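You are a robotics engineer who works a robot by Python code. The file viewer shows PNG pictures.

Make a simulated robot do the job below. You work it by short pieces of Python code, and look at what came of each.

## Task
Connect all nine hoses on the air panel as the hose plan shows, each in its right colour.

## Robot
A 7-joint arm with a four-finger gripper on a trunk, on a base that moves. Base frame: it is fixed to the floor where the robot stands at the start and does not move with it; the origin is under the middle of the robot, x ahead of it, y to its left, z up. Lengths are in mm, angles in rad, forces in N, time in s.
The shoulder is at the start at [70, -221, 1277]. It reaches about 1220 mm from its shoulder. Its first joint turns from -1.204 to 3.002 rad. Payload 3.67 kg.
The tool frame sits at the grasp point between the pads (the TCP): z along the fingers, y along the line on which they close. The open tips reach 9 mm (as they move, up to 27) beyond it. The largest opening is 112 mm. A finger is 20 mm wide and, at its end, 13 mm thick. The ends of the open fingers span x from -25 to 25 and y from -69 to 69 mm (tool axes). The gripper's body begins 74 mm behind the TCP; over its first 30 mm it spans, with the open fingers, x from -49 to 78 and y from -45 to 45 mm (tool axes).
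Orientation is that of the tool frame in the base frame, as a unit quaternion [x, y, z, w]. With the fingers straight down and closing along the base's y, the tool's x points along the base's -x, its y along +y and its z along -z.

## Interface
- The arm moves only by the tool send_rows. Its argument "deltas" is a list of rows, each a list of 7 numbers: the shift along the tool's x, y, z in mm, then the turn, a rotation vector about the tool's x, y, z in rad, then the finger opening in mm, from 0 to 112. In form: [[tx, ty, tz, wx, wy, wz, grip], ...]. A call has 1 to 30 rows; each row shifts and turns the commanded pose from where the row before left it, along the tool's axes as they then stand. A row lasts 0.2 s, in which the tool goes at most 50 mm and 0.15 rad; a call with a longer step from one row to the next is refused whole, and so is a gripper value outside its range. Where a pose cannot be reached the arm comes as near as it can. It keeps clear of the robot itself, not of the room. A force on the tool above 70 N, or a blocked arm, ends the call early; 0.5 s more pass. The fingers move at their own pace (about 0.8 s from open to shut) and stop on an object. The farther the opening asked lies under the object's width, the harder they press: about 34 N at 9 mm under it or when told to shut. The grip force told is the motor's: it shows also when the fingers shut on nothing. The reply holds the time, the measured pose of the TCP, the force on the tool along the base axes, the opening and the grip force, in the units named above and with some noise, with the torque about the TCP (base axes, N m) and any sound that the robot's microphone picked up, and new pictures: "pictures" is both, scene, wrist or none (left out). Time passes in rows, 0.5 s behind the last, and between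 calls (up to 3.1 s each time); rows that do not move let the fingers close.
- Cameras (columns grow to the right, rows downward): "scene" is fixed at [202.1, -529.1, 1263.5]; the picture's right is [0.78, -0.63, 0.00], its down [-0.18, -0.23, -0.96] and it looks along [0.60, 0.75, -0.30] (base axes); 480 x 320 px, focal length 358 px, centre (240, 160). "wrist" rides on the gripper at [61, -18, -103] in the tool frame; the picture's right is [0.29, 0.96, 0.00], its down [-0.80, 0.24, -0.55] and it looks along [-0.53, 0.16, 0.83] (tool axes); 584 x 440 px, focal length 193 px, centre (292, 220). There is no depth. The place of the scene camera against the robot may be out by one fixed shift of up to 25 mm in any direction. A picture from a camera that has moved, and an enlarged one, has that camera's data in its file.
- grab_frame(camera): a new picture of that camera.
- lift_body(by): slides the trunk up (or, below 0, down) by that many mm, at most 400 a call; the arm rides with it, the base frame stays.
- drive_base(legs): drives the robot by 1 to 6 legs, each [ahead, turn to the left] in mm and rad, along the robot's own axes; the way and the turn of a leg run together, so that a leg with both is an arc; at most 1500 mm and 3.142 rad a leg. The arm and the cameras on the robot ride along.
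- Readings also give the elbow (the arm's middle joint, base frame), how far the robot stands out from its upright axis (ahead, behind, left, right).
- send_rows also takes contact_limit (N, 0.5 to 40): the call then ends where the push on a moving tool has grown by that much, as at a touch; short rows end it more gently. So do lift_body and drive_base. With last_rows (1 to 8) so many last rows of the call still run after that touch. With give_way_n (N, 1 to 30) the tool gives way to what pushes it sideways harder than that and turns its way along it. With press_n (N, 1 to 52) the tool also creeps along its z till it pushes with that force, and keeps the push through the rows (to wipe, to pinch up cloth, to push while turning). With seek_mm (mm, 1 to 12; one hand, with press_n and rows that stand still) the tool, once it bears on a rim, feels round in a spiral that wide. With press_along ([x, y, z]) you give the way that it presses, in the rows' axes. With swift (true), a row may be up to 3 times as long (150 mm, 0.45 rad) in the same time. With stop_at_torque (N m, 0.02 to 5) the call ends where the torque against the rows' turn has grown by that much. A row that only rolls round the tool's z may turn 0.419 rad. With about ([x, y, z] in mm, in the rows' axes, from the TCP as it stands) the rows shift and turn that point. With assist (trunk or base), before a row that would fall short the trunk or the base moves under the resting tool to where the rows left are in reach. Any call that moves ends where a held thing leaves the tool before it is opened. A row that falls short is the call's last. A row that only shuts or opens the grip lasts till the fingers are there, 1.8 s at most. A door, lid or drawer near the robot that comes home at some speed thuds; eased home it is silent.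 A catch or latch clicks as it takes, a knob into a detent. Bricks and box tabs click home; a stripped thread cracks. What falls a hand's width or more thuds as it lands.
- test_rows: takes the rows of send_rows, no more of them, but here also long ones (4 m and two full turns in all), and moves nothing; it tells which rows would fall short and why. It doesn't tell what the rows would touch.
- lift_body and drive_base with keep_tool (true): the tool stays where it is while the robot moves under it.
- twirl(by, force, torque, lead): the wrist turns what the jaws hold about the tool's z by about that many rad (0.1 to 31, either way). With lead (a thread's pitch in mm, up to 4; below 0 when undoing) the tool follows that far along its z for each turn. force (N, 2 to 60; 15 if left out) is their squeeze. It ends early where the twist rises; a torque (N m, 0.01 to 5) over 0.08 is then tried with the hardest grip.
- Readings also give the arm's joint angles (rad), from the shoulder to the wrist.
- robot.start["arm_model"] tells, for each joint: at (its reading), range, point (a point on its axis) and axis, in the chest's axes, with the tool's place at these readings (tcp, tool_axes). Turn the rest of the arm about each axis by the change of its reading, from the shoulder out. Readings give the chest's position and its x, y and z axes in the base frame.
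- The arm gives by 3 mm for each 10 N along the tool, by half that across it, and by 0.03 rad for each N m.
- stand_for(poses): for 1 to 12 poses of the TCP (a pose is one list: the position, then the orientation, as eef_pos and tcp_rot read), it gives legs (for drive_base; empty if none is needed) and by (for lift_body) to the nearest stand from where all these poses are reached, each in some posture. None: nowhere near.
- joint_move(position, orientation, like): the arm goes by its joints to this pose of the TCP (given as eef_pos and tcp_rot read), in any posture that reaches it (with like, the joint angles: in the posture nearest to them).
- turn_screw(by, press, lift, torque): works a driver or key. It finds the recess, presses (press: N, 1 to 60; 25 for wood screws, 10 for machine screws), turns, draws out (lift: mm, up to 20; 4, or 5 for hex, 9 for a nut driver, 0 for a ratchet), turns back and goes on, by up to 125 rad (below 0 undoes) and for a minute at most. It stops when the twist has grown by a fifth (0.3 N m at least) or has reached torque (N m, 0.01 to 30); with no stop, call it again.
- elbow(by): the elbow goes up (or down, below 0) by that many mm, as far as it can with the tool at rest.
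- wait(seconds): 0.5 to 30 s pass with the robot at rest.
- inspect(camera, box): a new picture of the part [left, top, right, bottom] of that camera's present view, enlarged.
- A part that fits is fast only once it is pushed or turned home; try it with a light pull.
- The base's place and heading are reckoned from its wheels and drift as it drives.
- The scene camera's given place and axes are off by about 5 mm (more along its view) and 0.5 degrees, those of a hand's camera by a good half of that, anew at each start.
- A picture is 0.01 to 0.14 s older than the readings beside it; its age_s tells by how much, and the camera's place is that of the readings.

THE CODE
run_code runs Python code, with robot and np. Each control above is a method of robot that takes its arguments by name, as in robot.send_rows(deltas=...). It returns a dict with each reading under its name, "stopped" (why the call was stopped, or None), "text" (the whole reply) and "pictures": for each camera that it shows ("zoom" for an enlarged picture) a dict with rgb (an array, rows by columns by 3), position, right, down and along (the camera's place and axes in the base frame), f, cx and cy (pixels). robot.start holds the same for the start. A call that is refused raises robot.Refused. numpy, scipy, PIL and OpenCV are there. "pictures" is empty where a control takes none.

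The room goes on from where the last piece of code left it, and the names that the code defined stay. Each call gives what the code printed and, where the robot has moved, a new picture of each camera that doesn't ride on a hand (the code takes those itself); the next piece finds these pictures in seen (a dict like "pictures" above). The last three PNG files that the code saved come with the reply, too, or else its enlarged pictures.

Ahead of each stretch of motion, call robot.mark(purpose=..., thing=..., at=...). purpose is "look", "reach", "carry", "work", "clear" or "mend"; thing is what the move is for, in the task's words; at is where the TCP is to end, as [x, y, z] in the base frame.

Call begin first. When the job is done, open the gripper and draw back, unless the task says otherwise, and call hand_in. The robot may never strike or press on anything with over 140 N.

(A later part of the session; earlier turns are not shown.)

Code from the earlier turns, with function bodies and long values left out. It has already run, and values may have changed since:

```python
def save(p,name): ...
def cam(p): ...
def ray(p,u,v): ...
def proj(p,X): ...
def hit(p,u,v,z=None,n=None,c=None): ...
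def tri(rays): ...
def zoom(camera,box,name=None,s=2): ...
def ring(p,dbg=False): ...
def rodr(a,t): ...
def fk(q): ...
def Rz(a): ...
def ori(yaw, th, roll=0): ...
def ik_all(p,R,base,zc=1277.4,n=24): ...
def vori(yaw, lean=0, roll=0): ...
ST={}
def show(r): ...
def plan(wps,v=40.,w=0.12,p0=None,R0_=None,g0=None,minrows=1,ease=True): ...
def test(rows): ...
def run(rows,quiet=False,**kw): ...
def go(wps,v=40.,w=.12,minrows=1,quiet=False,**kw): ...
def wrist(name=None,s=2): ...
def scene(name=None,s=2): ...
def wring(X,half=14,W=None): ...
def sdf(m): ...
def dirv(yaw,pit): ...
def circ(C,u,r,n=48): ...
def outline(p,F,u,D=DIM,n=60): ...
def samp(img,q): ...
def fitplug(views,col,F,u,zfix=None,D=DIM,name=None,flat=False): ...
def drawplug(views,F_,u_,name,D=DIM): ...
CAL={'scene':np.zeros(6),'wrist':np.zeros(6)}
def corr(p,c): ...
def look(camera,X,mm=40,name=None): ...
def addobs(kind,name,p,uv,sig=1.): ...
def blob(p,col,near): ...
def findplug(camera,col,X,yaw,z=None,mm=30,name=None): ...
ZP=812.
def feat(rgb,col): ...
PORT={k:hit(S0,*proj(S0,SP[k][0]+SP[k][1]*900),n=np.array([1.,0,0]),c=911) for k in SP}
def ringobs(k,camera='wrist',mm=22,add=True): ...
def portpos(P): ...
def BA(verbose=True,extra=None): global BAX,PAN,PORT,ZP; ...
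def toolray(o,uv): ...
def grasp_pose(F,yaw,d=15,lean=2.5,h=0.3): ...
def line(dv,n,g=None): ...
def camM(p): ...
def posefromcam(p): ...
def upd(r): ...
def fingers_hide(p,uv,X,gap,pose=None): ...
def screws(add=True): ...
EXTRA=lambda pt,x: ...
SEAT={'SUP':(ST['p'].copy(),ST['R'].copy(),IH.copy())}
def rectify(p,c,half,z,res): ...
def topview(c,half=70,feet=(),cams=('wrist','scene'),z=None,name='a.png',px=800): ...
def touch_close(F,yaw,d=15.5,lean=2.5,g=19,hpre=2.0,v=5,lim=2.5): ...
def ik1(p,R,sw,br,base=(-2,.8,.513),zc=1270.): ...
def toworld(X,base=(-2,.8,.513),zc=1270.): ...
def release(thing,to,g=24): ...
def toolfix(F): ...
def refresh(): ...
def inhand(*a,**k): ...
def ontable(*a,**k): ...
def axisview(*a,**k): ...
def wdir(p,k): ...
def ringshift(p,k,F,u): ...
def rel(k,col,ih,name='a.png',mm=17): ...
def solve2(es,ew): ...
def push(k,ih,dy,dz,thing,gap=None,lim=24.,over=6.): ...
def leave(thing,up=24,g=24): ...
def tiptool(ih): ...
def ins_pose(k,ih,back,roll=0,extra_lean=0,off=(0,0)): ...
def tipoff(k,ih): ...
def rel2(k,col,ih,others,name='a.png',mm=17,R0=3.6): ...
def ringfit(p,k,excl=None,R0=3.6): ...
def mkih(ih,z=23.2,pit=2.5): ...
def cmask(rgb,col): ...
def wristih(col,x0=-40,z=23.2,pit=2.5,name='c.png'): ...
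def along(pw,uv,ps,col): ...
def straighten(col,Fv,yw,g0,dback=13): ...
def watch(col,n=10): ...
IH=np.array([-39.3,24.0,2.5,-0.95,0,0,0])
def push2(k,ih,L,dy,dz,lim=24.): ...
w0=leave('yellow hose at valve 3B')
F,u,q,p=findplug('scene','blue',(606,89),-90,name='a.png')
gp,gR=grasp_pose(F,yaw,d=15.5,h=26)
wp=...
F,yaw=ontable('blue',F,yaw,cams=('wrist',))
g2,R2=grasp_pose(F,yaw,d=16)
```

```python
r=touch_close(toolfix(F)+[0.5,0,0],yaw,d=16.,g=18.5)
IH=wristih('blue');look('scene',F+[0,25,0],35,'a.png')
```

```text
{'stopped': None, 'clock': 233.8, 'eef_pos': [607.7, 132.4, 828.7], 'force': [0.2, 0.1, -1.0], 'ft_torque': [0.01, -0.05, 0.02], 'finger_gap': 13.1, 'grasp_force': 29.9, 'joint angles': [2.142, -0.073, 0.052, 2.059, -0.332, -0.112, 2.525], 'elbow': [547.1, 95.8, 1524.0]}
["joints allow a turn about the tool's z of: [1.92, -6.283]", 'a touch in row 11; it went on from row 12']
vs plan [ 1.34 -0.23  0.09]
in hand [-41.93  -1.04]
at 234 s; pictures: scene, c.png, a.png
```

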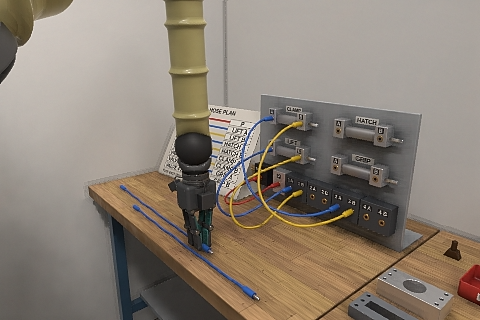

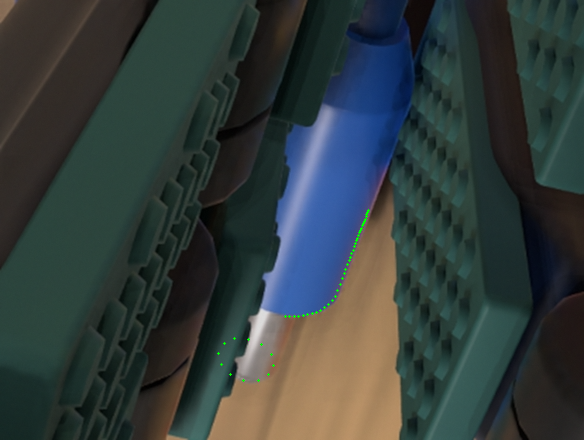

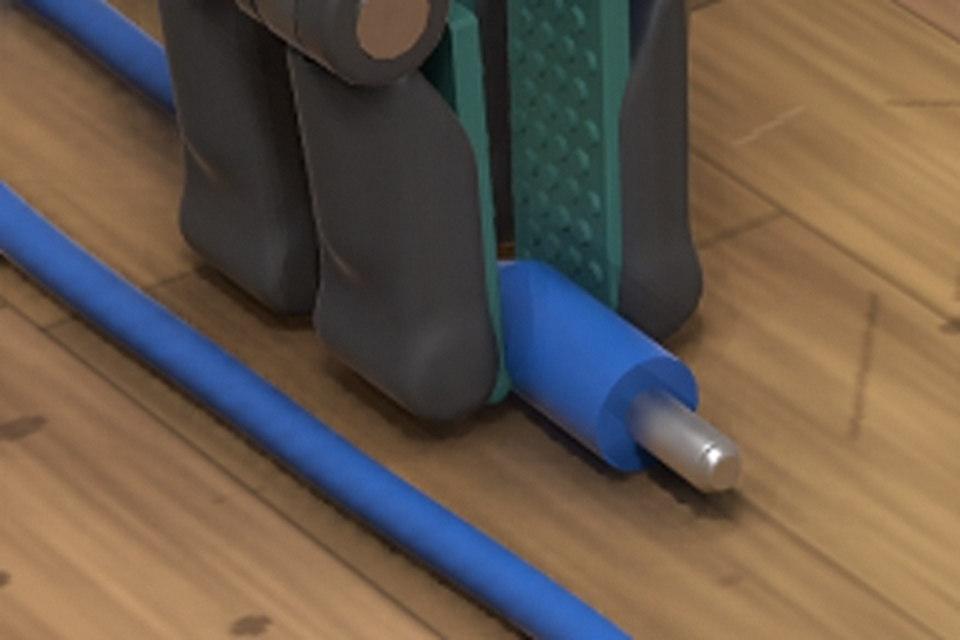

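```python
pp,RR=ins_pose('4A',IH,26,roll=-14,extra_lean=0.7);p0=ST['p'].copy();print(pp)
wp=[(p0+[3,-10,35],None,None),((640,0,885),vori(-72,2.5),None),((715,-105,895),vori(-38,2.5,-4),None),(pp+[-50,-6,0],vori(-6,3,-13),None),(pp,RR,None)]
test(plan(wp,v=34))
robot.mark(purpose='carry',thing='blue hose plug to valve 4A',at=pp.round().tolist())
r=go(wp,v=34);scene('s.png')
e=rel2('4A','blue',IH,['4B','2A','2B'],R0=5)
```

```text
[ 852.93 -114.67  895.05]
every row is in reach
{'stopped': None, 'clock': 237.9, 'eef_pos': [856.6, -112.3, 896.9], 'force': [0.7, 1.1, -0.5], 'ft_torque': [0.0, -0.02, -0.03], 'finger_gap': 13.1, 'grasp_force': 29.6, 'joint angles': [2.218, 0.548, 0.017, 1.744, -1.091, -0.667, 1.007], 'elbow': [630.8, -213.0, 1516.6]}
["joints allow a turn about the tool's z of: [3.665, -4.014]"]
pos err [3.16 3.16 2.03] rot err [ 0.11 -0.35  0.06]
 ring 4A [0.35 0.15] 5.2 
 ring 4B [-0.2  -0.25] 5.0 not used
 ring 2A [-1.95  5.35] 3.0 not used
 ring 2B [ 4.9  -0.75] 0.0 not used
 panel shift [ 0.02  0.37 -0.01] sd [1.13 0.26 1.01] res 0.2
  scene px/mm 13.1 predicted off 3.69
  wrist px/mm 18.4 predicted off 2.60
stem off [-7.73  2.77  2.39] model [-7.46  2.75  2.29]
at 238 s; pictures: scene, s.png, a.png
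```

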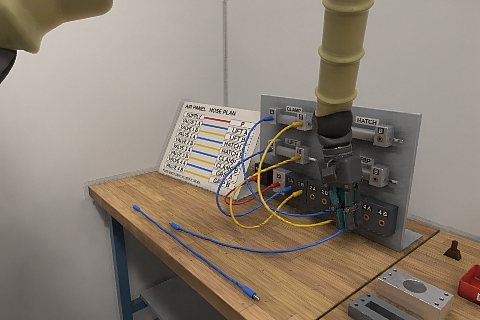

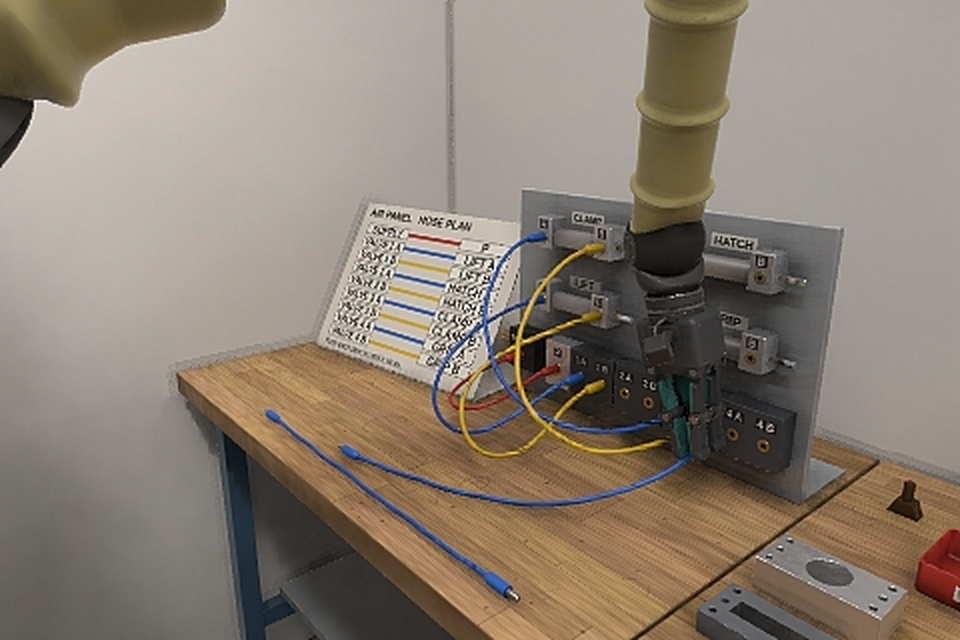

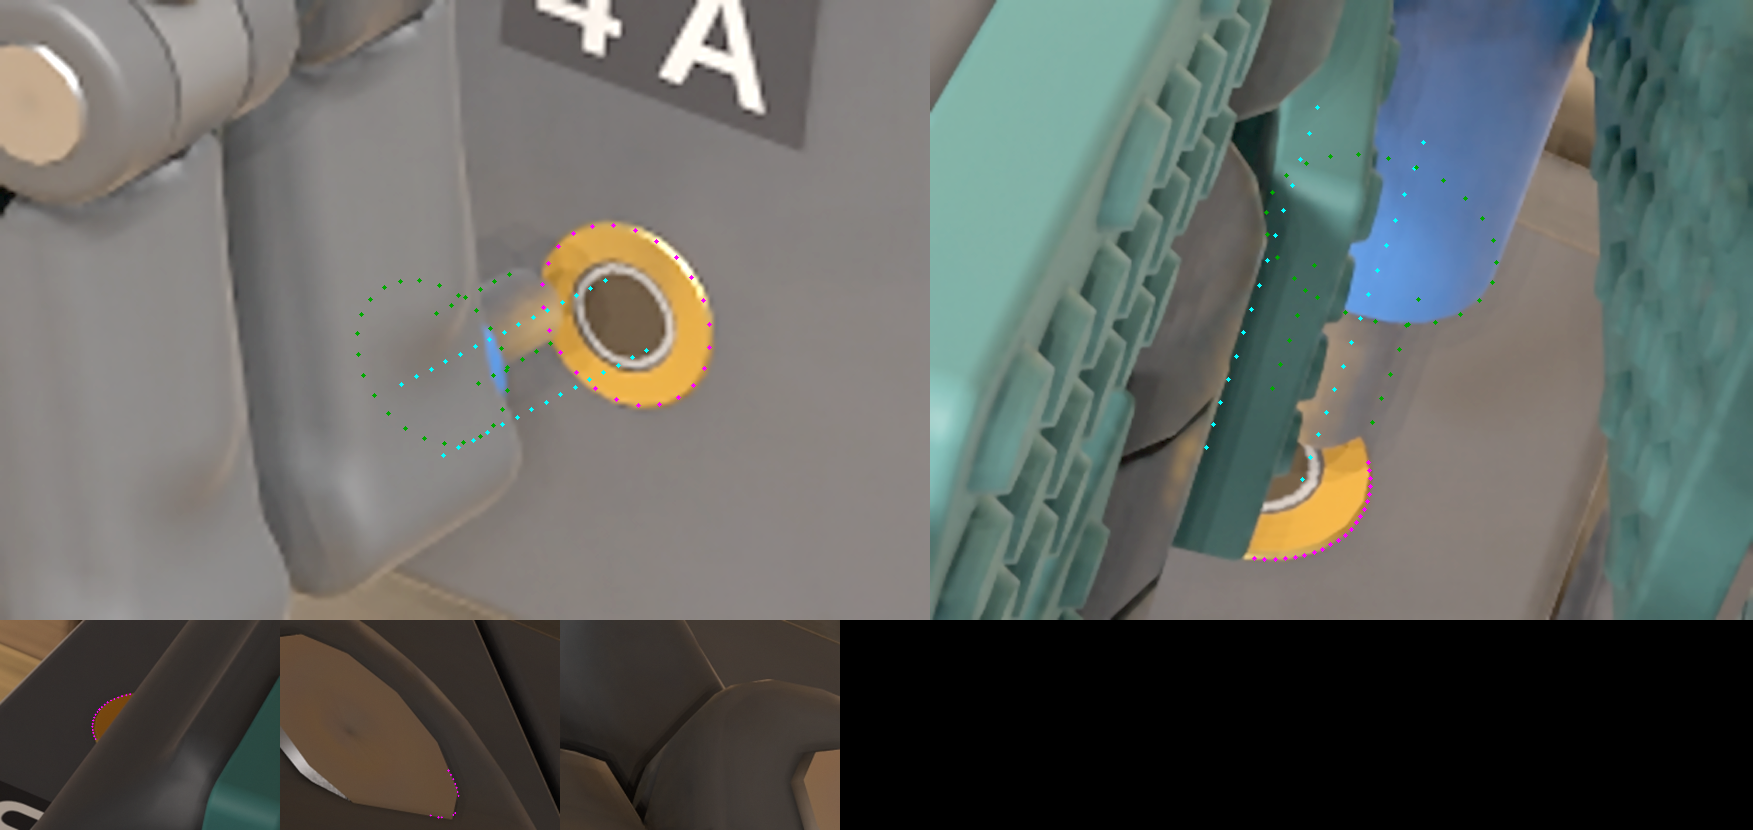

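```python
r=push('4A',IH,-2.5,-2.2,'blue hose plug into valve 4A',gap=7.7,over=5.5)
look('scene',PORT['4A']-[10,0,-40],80,'a.png')
```

```text
entered [ 4.67 -0.13 -0.61] moved [12.12 -2.88 -2.89] [-3.3, 1.0, 1.6] None
{'stopped': None, 'clock': 241.2, 'eef_pos': [878.8, -115.2, 893.4], 'force': [-16.8, 1.4, 2.4], 'ft_torque': [0.03, 0.32, -0.11], 'finger_gap': 13.1, 'grasp_force': 29.5, 'joint angles': [2.183, 0.576, 0.054, 1.669, -1.063, -0.714, 0.948], 'elbow': [634.5, -220.7, 1499.9]}
["joints allow a turn about the tool's z of: [3.665, -4.014]", 'heard: snap']
tip-port [15.55  0.08 -1.74]
at 241 s; pictures: scene, a.png
```

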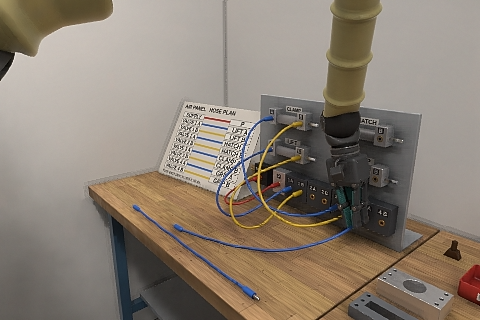

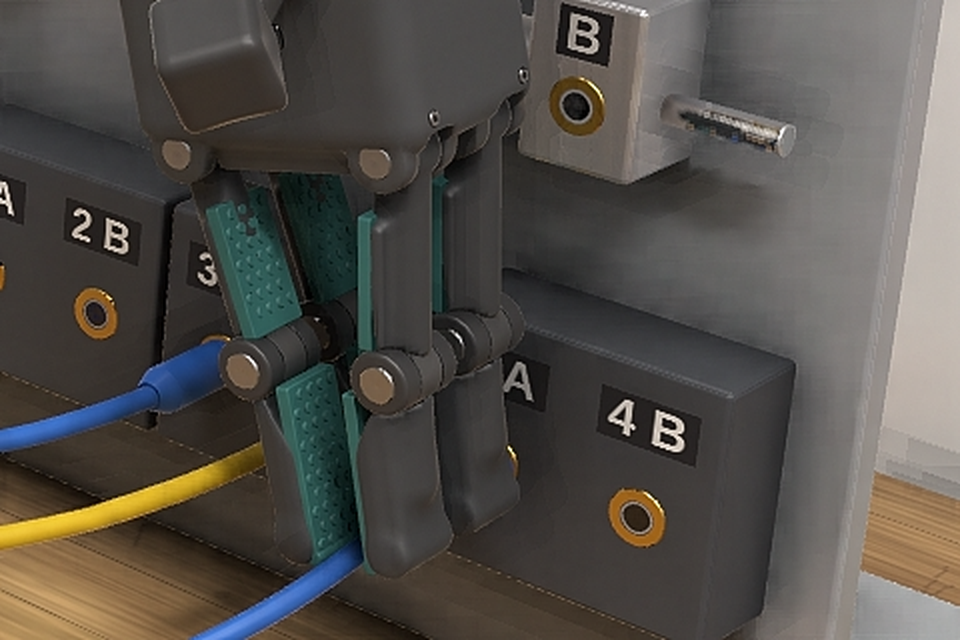

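```python
w0=leave('blue hose at valve 4A')
ps=corr(scene('s.png'),CAL['scene'])
X=hit(ps,176,227,ZP);print(X)
F,u,q,p=findplug('scene','blue',X,108,name='b.png');yaw=np.degrees(np.arctan2(u[1],u[0]));print(F,yaw,q)
g2,R2=grasp_pose(F,yaw,d=15)
topview((F[0]+10,F[1]-35),70,feet=[(g2,R2,20)],cams=('scene',))
```

```text
[605.75 243.84 807.  ]
[607.1  248.62 807.  ] 93.6578965075145 0.5666666666666667
at 242 s; pictures: scene, s.png, b.png, a.png
```

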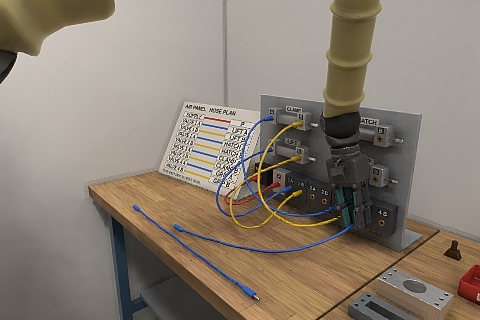

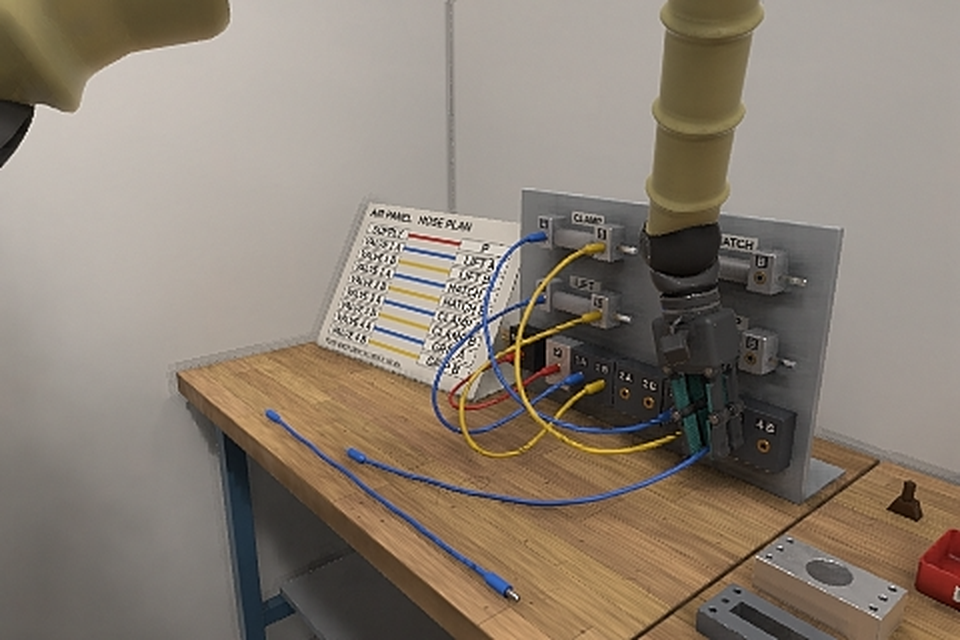

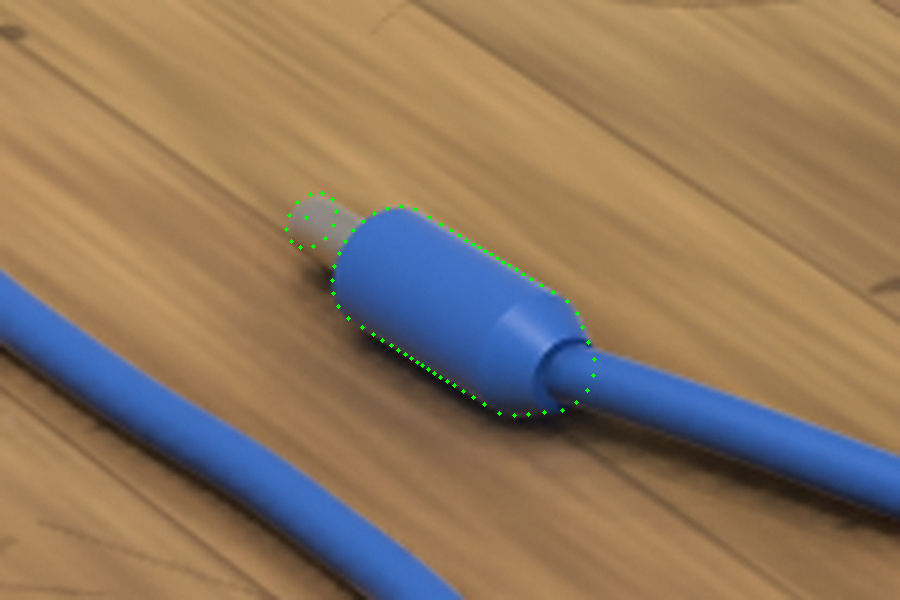

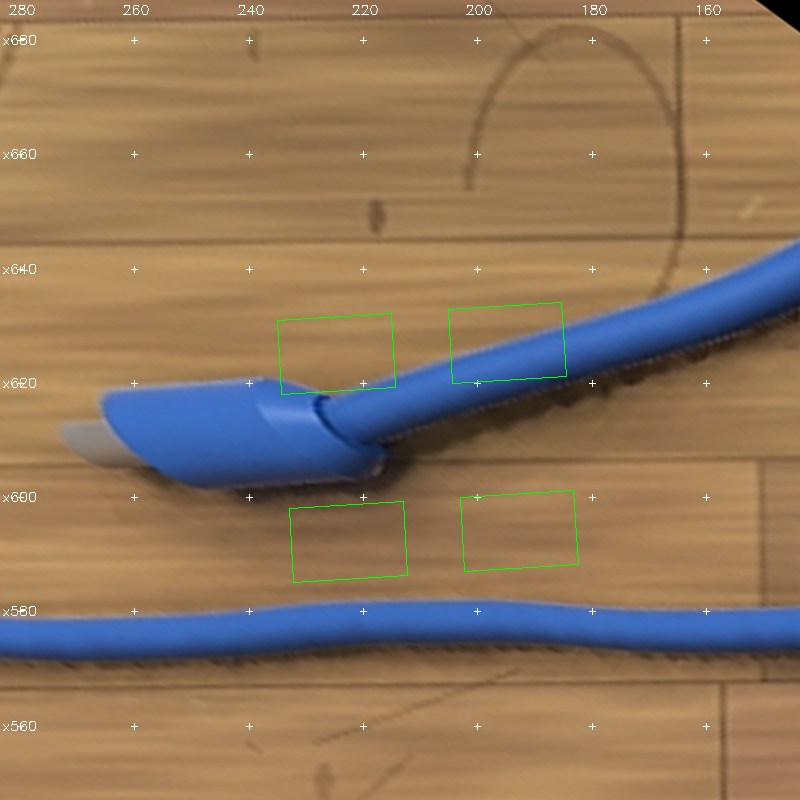

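```python
yw=101.;u0=dirv(np.radians(yaw),0);uw=dirv(np.radians(yw),0);lf=np.array([-uw[1],uw[0],0])
Fv=F-32*u0+32*uw-2*lf
gp,gR=grasp_pose(Fv,yw,d=13,h=26)
wp=[w0,((840,-120,940),vori(2,3,-8),26),((740,-130,960),vori(22,2.5),26),((635,-25,950),vori(62,2.5),26),(gp+[3,-45,50],vori(97,2.5),26),(gp,gR,26)]
test(plan(wp,v=38))
robot.mark(purpose='reach',thing='free plug of the blue hose',at=(gp-[0,0,26]).round().tolist())
r=go(wp,v=38)
F,yaw=ontable('blue',F,yaw,cams=('wrist',))
u0=dirv(np.radians(yaw),0);Fv=F-32*u0+32*uw-2*lf
g2,R2=grasp_pose(Fv,yw,d=13)
topview((612,215),60,feet=[(g2,R2,23)]);scene('s.png')
```

```text
every row is in reach
{'stopped': None, 'clock': 246.7, 'eef_pos': [611.2, 207.8, 853.7], 'force': [-0.5, 0.4, 0.5], 'ft_torque': [0.03, 0.0, 0.01], 'finger_gap': 26.3, 'grasp_force': 0.0, 'joint angles': [2.033, 0.346, 0.49, 1.991, -1.401, -0.552, 0.047], 'elbow': [645.6, -78.7, 1466.9]}
["joints allow a turn about the tool's z of: [5.061, -2.967]"]
pos err [ 0.26 -0.56  0.36] rot err [ 0.2   0.51 -0.18]
plug [609.05 250.77 807.  ] yaw 94.6 pitch 0.0 q 0.97 [59] tool [-38.86  -4.52  48.75]
at 247 s; pictures: scene, b.png, a.png, s.png
```

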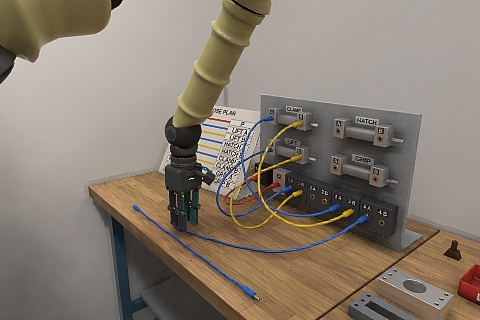

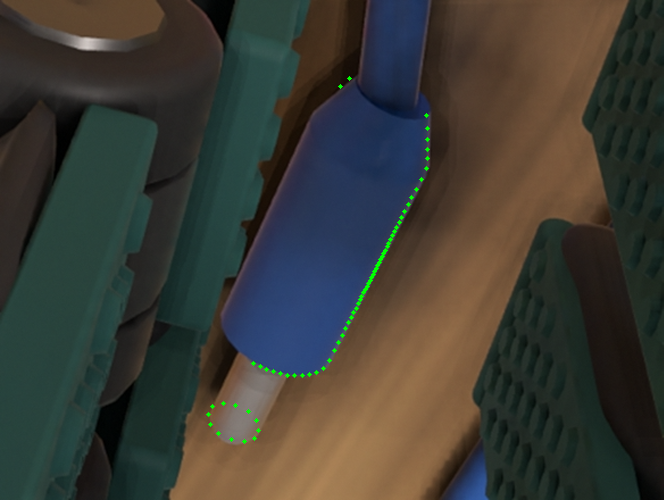

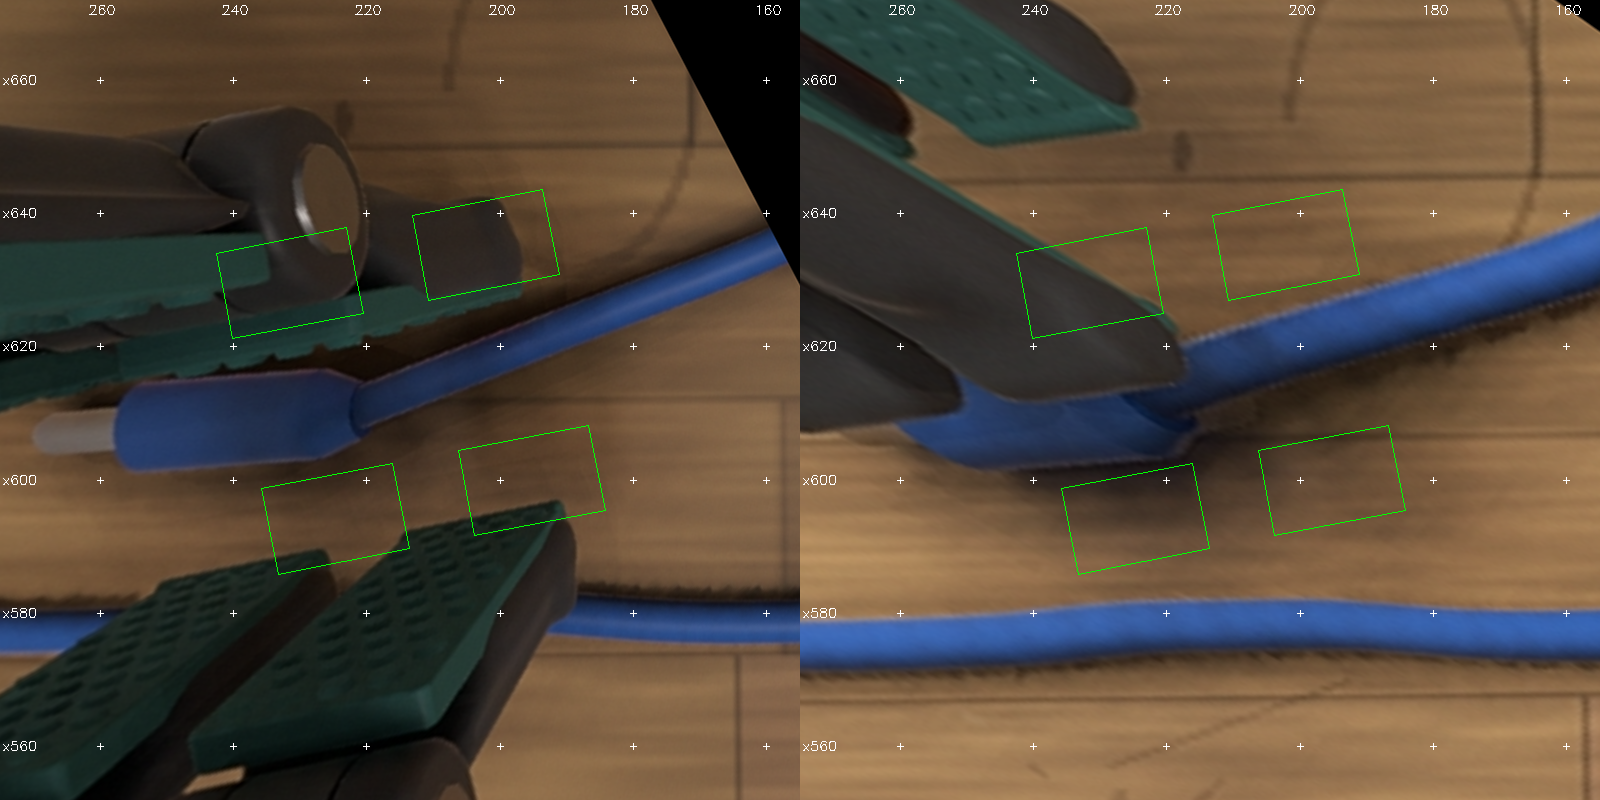

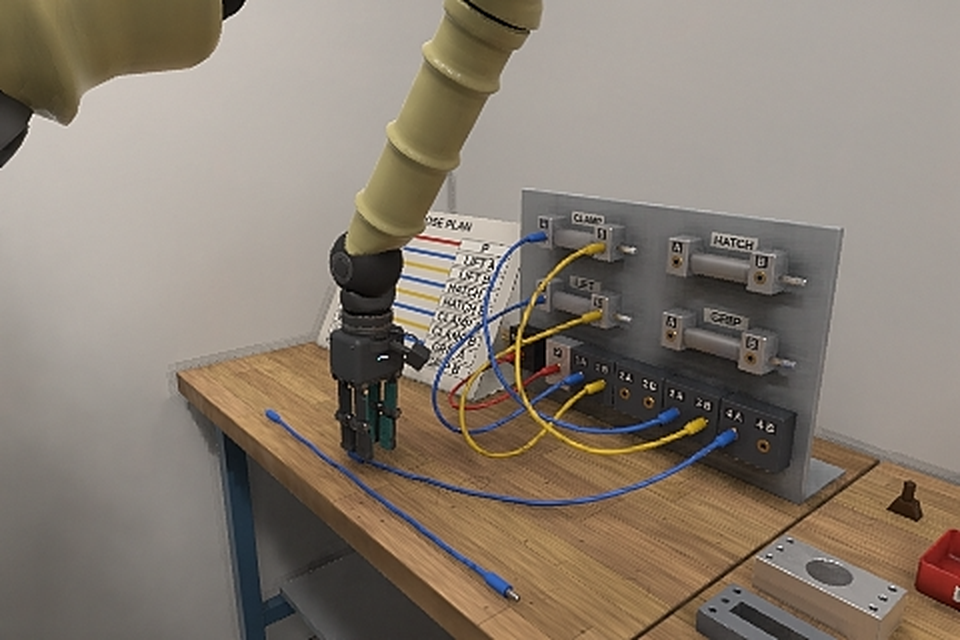

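```python
Fv=F-32*u0+32*uw-1.3*lf
r=touch_close(toolfix(Fv),yw,d=13.,g=22.5)
IH=wristih('blue');look('scene',F+[0,-15,0],35,'a.png')
```

```text
{'stopped': None, 'clock': 250.3, 'eef_pos': [613.2, 211.0, 828.0], 'force': [-0.1, 0.1, 0.3], 'ft_torque': [0.01, -0.01, -0.02], 'finger_gap': 13.1, 'grasp_force': 32.6, 'joint angles': [1.998, 0.305, 0.466, 1.965, -1.443, -0.515, 0.093], 'elbow': [647.8, -53.6, 1456.7]}
["joints allow a turn about the tool's z of: [5.061, -2.967]", 'a touch in row 10; it went on from row 11']
vs plan [-0.22  1.07  0.18]
in hand [-38.52  -0.83]
at 250 s; pictures: scene, c.png, a.png
```

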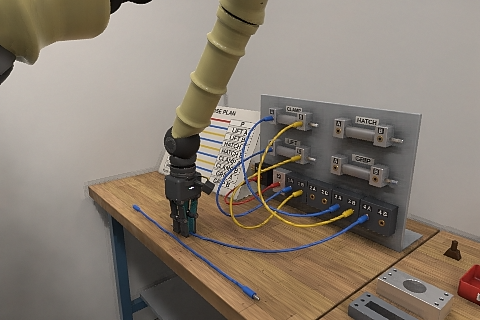

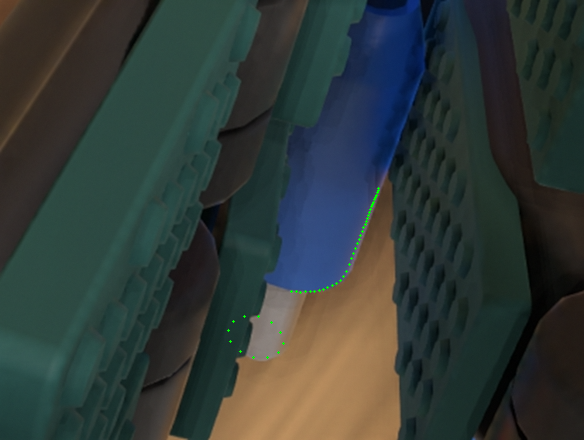

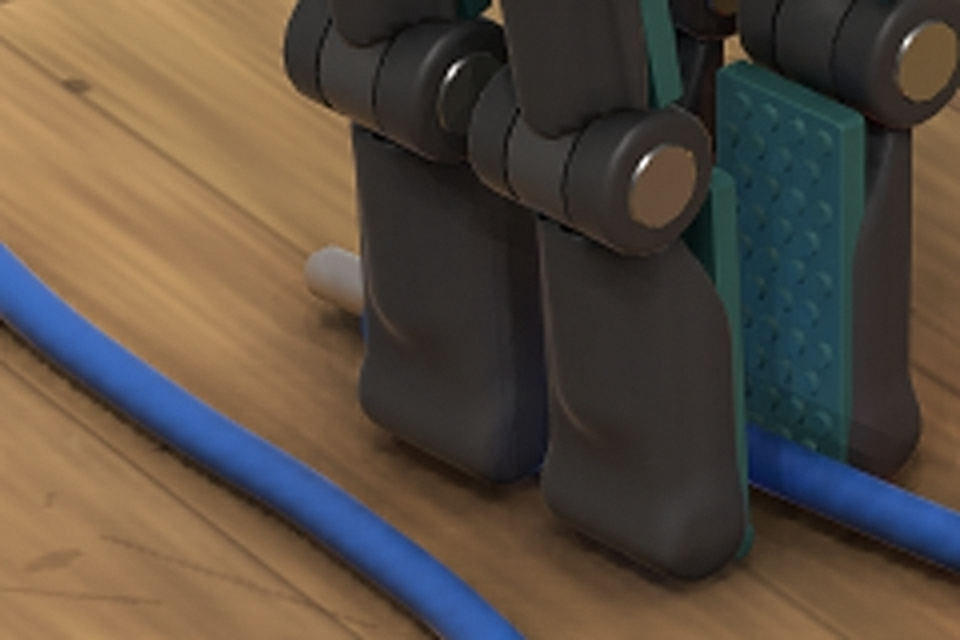

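```python
pp,RR=ins_pose('GA',IH,26,roll=-19,extra_lean=0.);p0=ST['p'].copy();print(pp)
wp=[(p0+[3,-8,40],None,None),((630,125,985),vori(72,2.5),None),((685,0,1075),vori(32,2.5,-5),None),(pp+[-70,-14,30],vori(7,2.5,-16),None),(pp+[-22,-2,3],RR,None),(pp,RR,None)]
test(plan(wp,v=34))
robot.mark(purpose='carry',thing='blue hose plug to GRIP A',at=pp.round().tolist())
r=go(wp,v=34);scene('s.png')
e=rel2('GA','blue',IH,['GB','4B','2A','2B'],R0=5)
```

```text
[855.59 -14.73 995.34]
every row is in reach
{'stopped': None, 'clock': 254.8, 'eef_pos': [857.0, -14.4, 994.9], 'force': [0.2, 0.1, -0.1], 'ft_torque': [0.03, -0.02, 0.0], 'finger_gap': 13.1, 'grasp_force': 32.0, 'joint angles': [2.293, 0.394, 0.103, 1.705, -0.934, -0.878, 0.995], 'elbow': [601.9, -139.6, 1568.0]}
["joints allow a turn about the tool's z of: [3.142, -4.189]"]
pos err [ 1.74 -0.01 -0.57] rot err [ 0.03 -0.21  0.08]
 ring GA [ 0.55 -0.3 ] 5.8 
 ring GB [1.35 0.15] 12.5 
 ring 4B [1.2  0.75] 14.2 
 ring 2A [ 5.35 -4.1 ] 0.0 not used
 ring 2B [4.2  2.95] 0.0 not used
 panel shift [ 1.01  0.23 -1.48] sd [0.26 0.24 0.29] res 1.0
  scene px/mm 12.5 predicted off 0.88
  wrist px/mm 18.5 predicted off -0.34
stem off [-10.18  -0.26   1.09] model [-9.34  0.14 -0.31]
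at 255 s; pictures: scene, s.png, a.png
```

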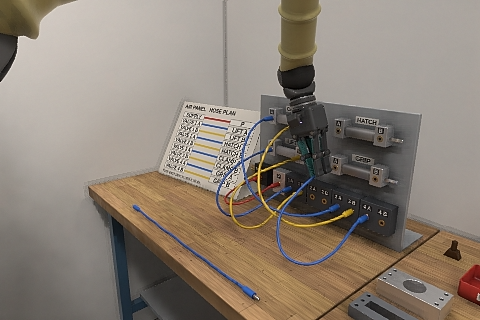

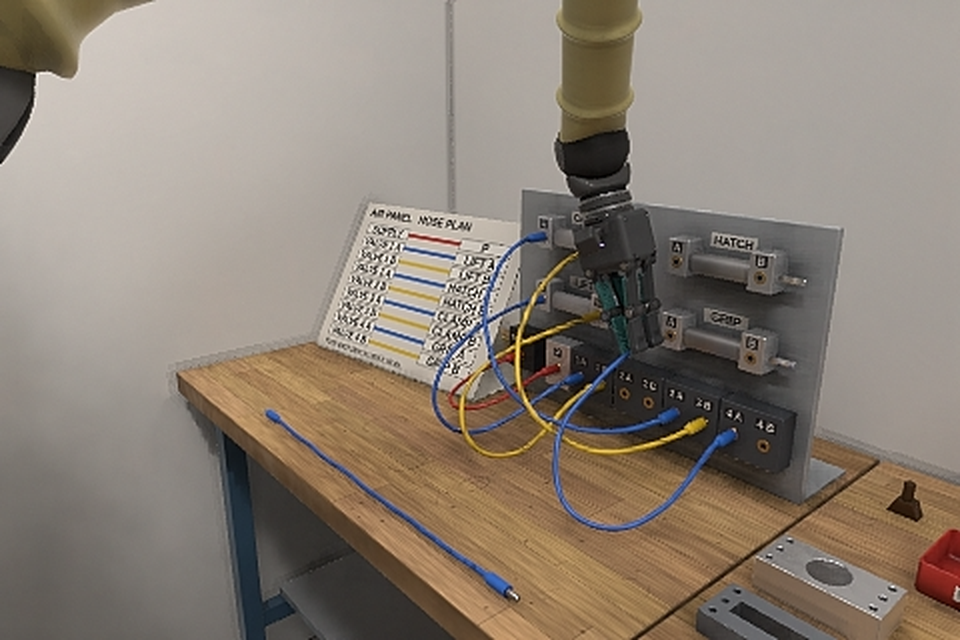

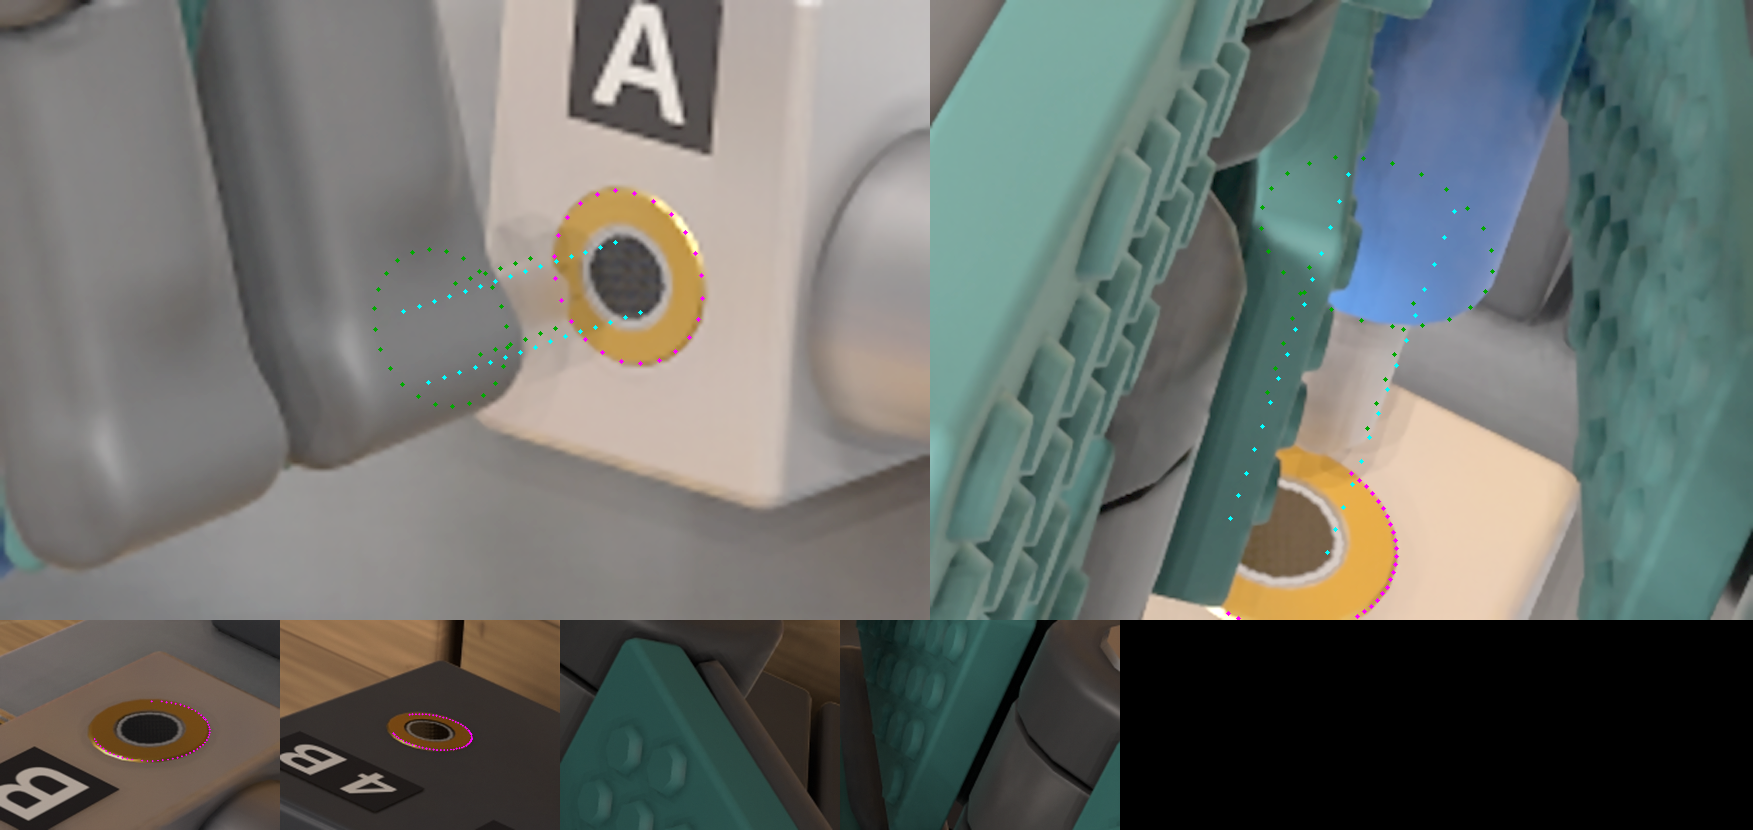

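```python
r=push('GA',IH,0.0,-0.5,'blue hose plug into GRIP A',gap=9.9,over=5.5)
look('scene',PORT['GA']-[10,0,-40],80,'a.png')
```

```text
entered [ 5.83  0.16 -0.66] moved [15.17  0.02 -0.35] [-5.1, -1.8, -1.3] None
{'stopped': None, 'clock': 258.1, 'eef_pos': [881.0, -15.3, 996.0], 'force': [-19.4, 0.6, 1.2], 'ft_torque': [0.02, 0.3, -0.08], 'finger_gap': 12.8, 'grasp_force': 32.7, 'joint angles': [2.257, 0.41, 0.124, 1.621, -0.909, -0.923, 0.937], 'elbow': [612.7, -147.0, 1553.3]}
["joints allow a turn about the tool's z of: [3.316, -4.014]", 'heard: snap']
tip-port [15.25  0.48 -0.52]
at 258 s; pictures: scene, a.png
```

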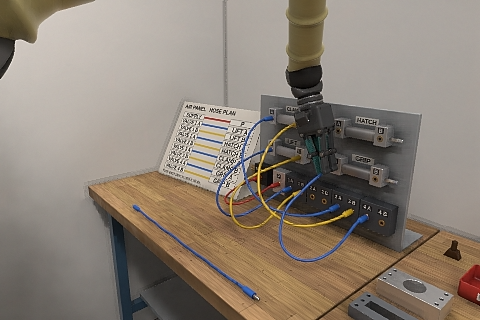

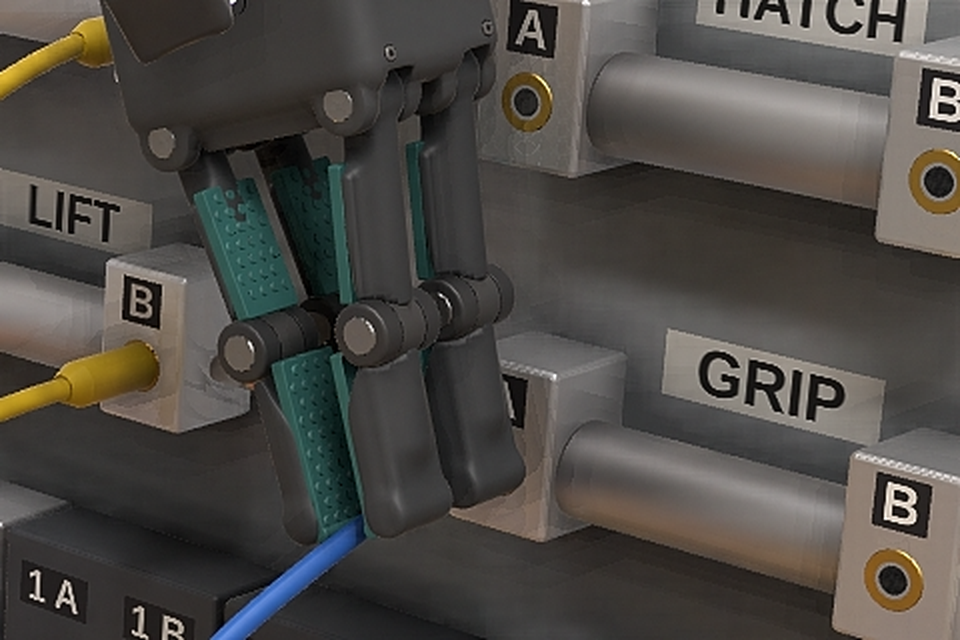

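```python
w0=leave('blue hose at GRIP A')
wp=[w0,((848,-4,1065),vori(1,2.5,-14),28),((850,10,1170),vori(5,2.5,-4),30),((885,140,1265),vori(14,2.5),36),((935,270,1290),vori(25,2.5),40)]
test(plan(wp,v=38))
robot.mark(purpose='look',thing='two yellow hoses behind the panel and the hose plan',at=[935,270,1290])
r=go(wp,v=38);pw=wrist('w.png',3);HI=corr(pw,CAL['wrist']);scene('s.png');print(r['text'])
```

```text
every row is in reach
{'stopped': None, 'clock': 262.6, 'eef_pos': [934.4, 267.9, 1292.4], 'force': [0.6, 0.2, 0.5], 'ft_torque': [-0.03, 0.02, 0.03], 'finger_gap': 39.3, 'grasp_force': 0.1, 'joint angles': [2.265, 0.284, 0.555, 1.066, -0.62, -1.344, 0.396], 'elbow': [585.7, -72.3, 1575.4]}
["joints allow a turn about the tool's z of: [3.142, -3.491]"]
pos err [-1.51 -2.15  1.32] rot err [-0.02  0.23 -0.3 ]
clock: 262.6
eef_pos: [934.4, 267.9, 1292.4]
tcp_rot: [-0.215, 0.977, 0.005, 0.017]
force: [0.6, 0.2, 0.5]
ft_torque: [-0.03, 0.02, 0.03]
finger_gap: 39.3
grasp_force: 0.1
joint angles: [2.265, 0.284, 0.555, 1.066, -0.62, -1.344, 0.396]
elbow: [585.7, -72.3, 1575.4]
joints allow a turn about the tool's z of: [3.142, -3.491]
trunk travel left (down, up): [-725.0, 115.0]
robot x, y, heading: [-2.0, 0.7, 0.513]
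stands out: [992.0, 280.0, 300.0, 441.0]
chest position: [1.5, -0.7, 1275.6]
chest axes: [[0.8739, 0.4862, -0.0003], [-0.4862, 0.8739, 0.0003], [0.0004, -0.0001, 1.0]]
at 263 s; pictures: scene, w.png, s.png
```

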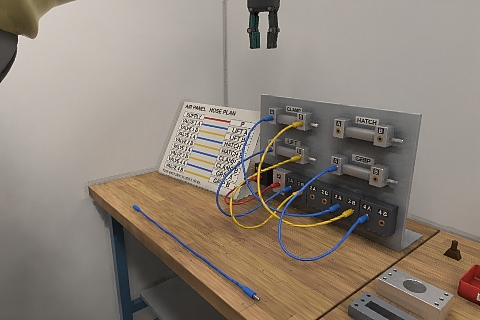

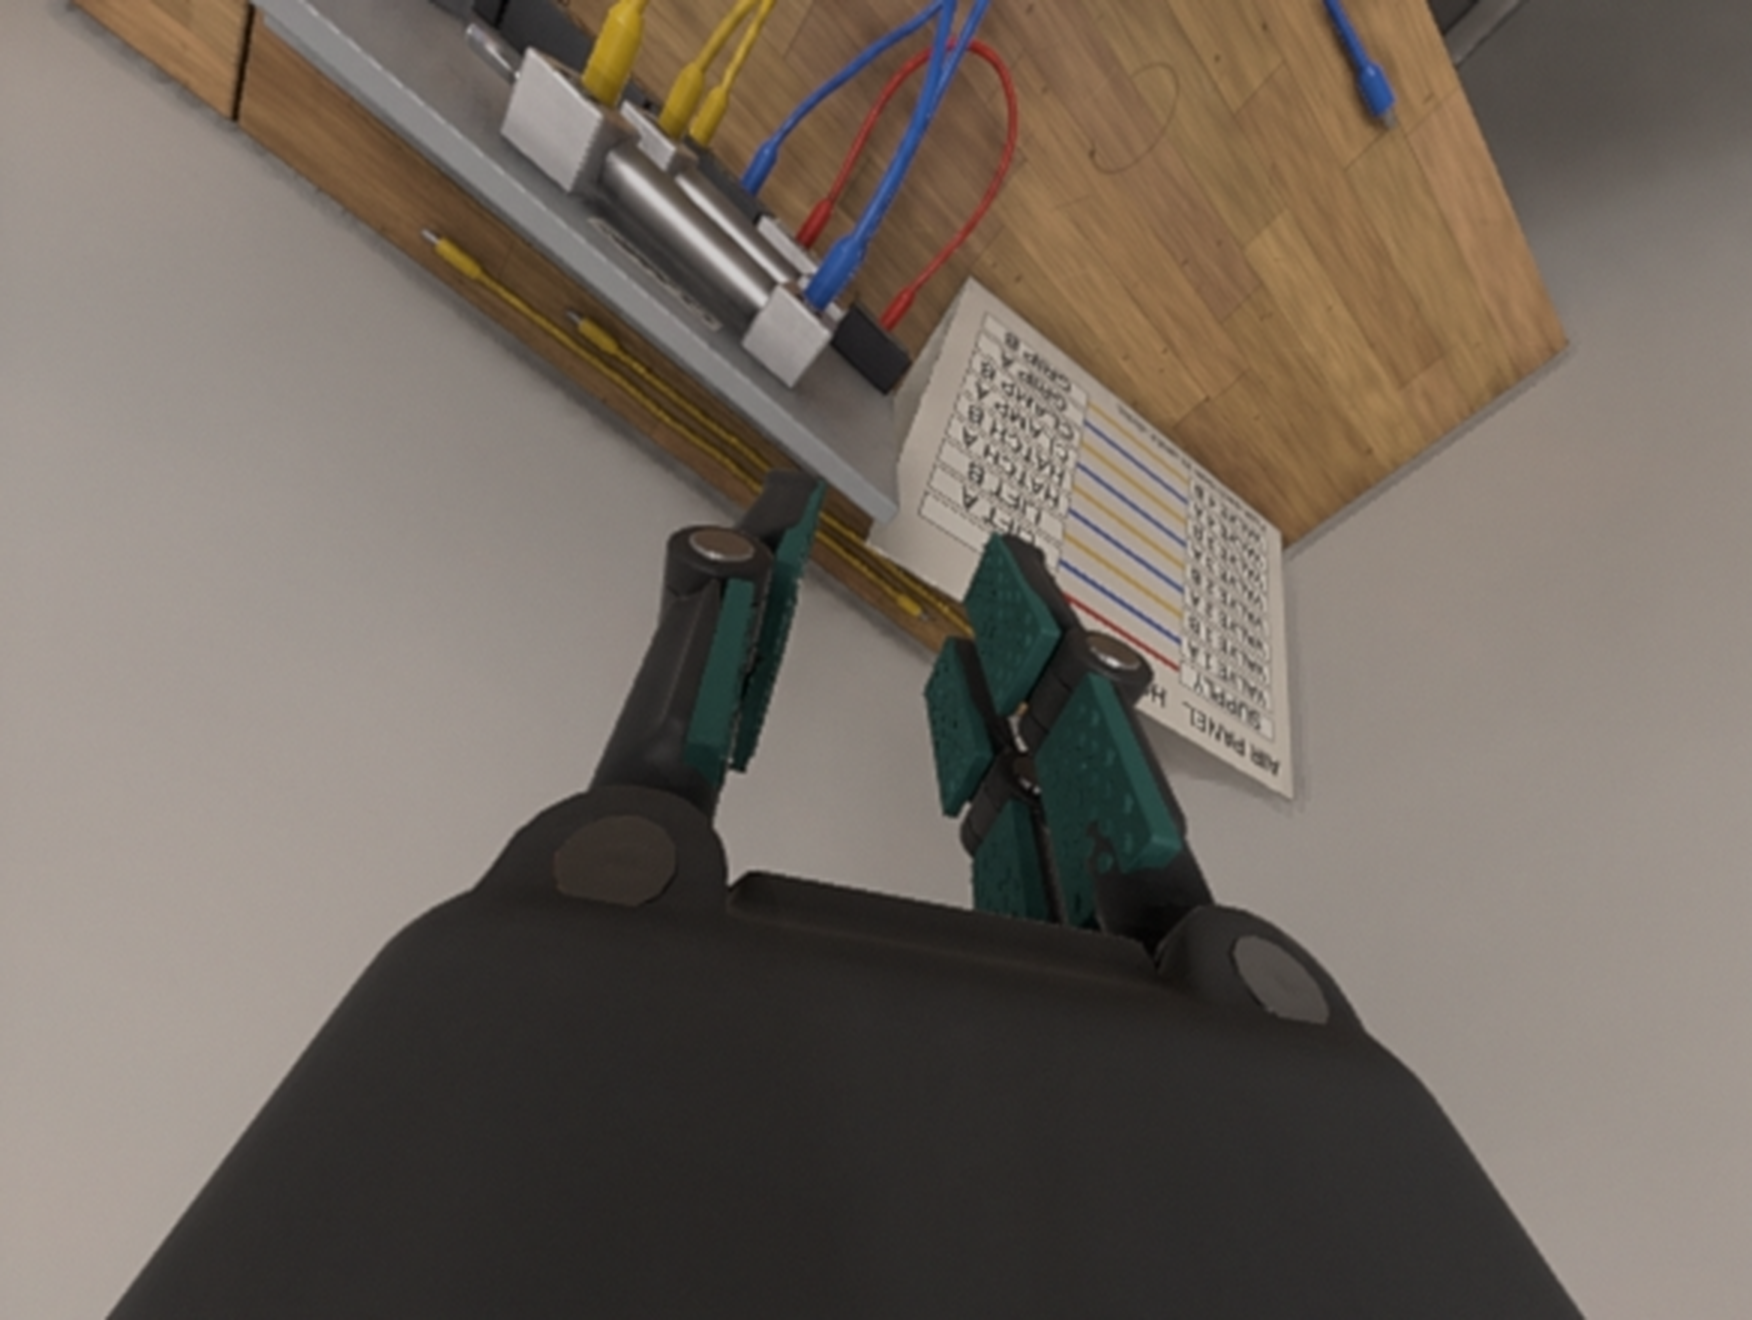

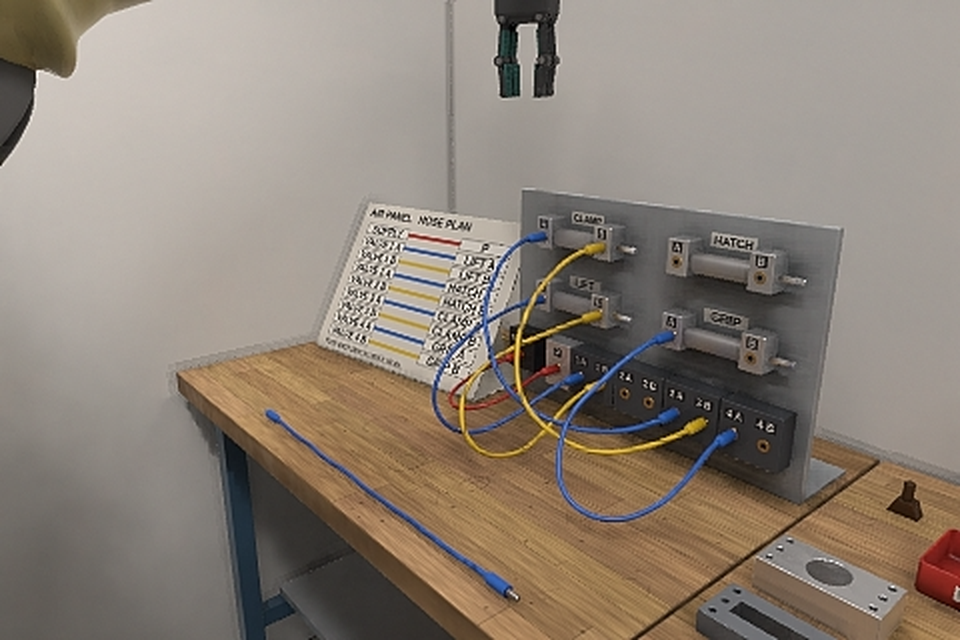

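```python
for nm,uv,z in[('Y1R face',(440,244),807),('Y1L face',(918,612),807),('Y2R face',(581,324),807),('Y2 at finger',(968,632),803.6),('table back',(237,119),800.6),('table back',(560,390),800.6),('table back',(935,655),800.6),('table corner L',(1567,344),800.6),('table L',(1285,546),800.6),('plan base R',(970,280),801),('plan top R',(866,547),1078),('plan top L',(1291,797),1078),('panel top back L',(885,520),1128),('panel top front L',(897,508),1128),('panel top back',(260,8),1128)]:
    print(nm,hit(HI,uv[0]/3,uv[1]/3,z))
pa=corr(zoom('wrist',[135,62,215,122],'a.png'),CAL['wrist'])
pb=corr(zoom('wrist',[268,165,340,219],'b.png'),CAL['wrist'])
```

```text
Y1R face [1123.7   -56.15  807.  ]
Y1L face [1115.88  484.15  807.  ]
Y2R face [1100.56   57.02  807.  ]
Y2 at finger [1097.28  550.18  803.6 ]
table back [1148.7  -201.42  800.6 ]
table back [1167.94   64.03  800.6 ]
table back [1149.46  546.22  800.6 ]
table corner L [531.24 725.67 800.6 ]
table L [790.44 727.66 800.6 ]
plan base R [850.61 291.43 801.  ]
plan top R [ 994.75  308.25 1078.  ]
plan top L [ 932.17  702.21 1078.  ]
panel top back L [ 959.73  291.83 1128.  ]
panel top front L [ 951.5   292.08 1128.  ]
panel top back [ 964.65   32.16 1128.  ]
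at 263 s; pictures: a.png, b.png
```

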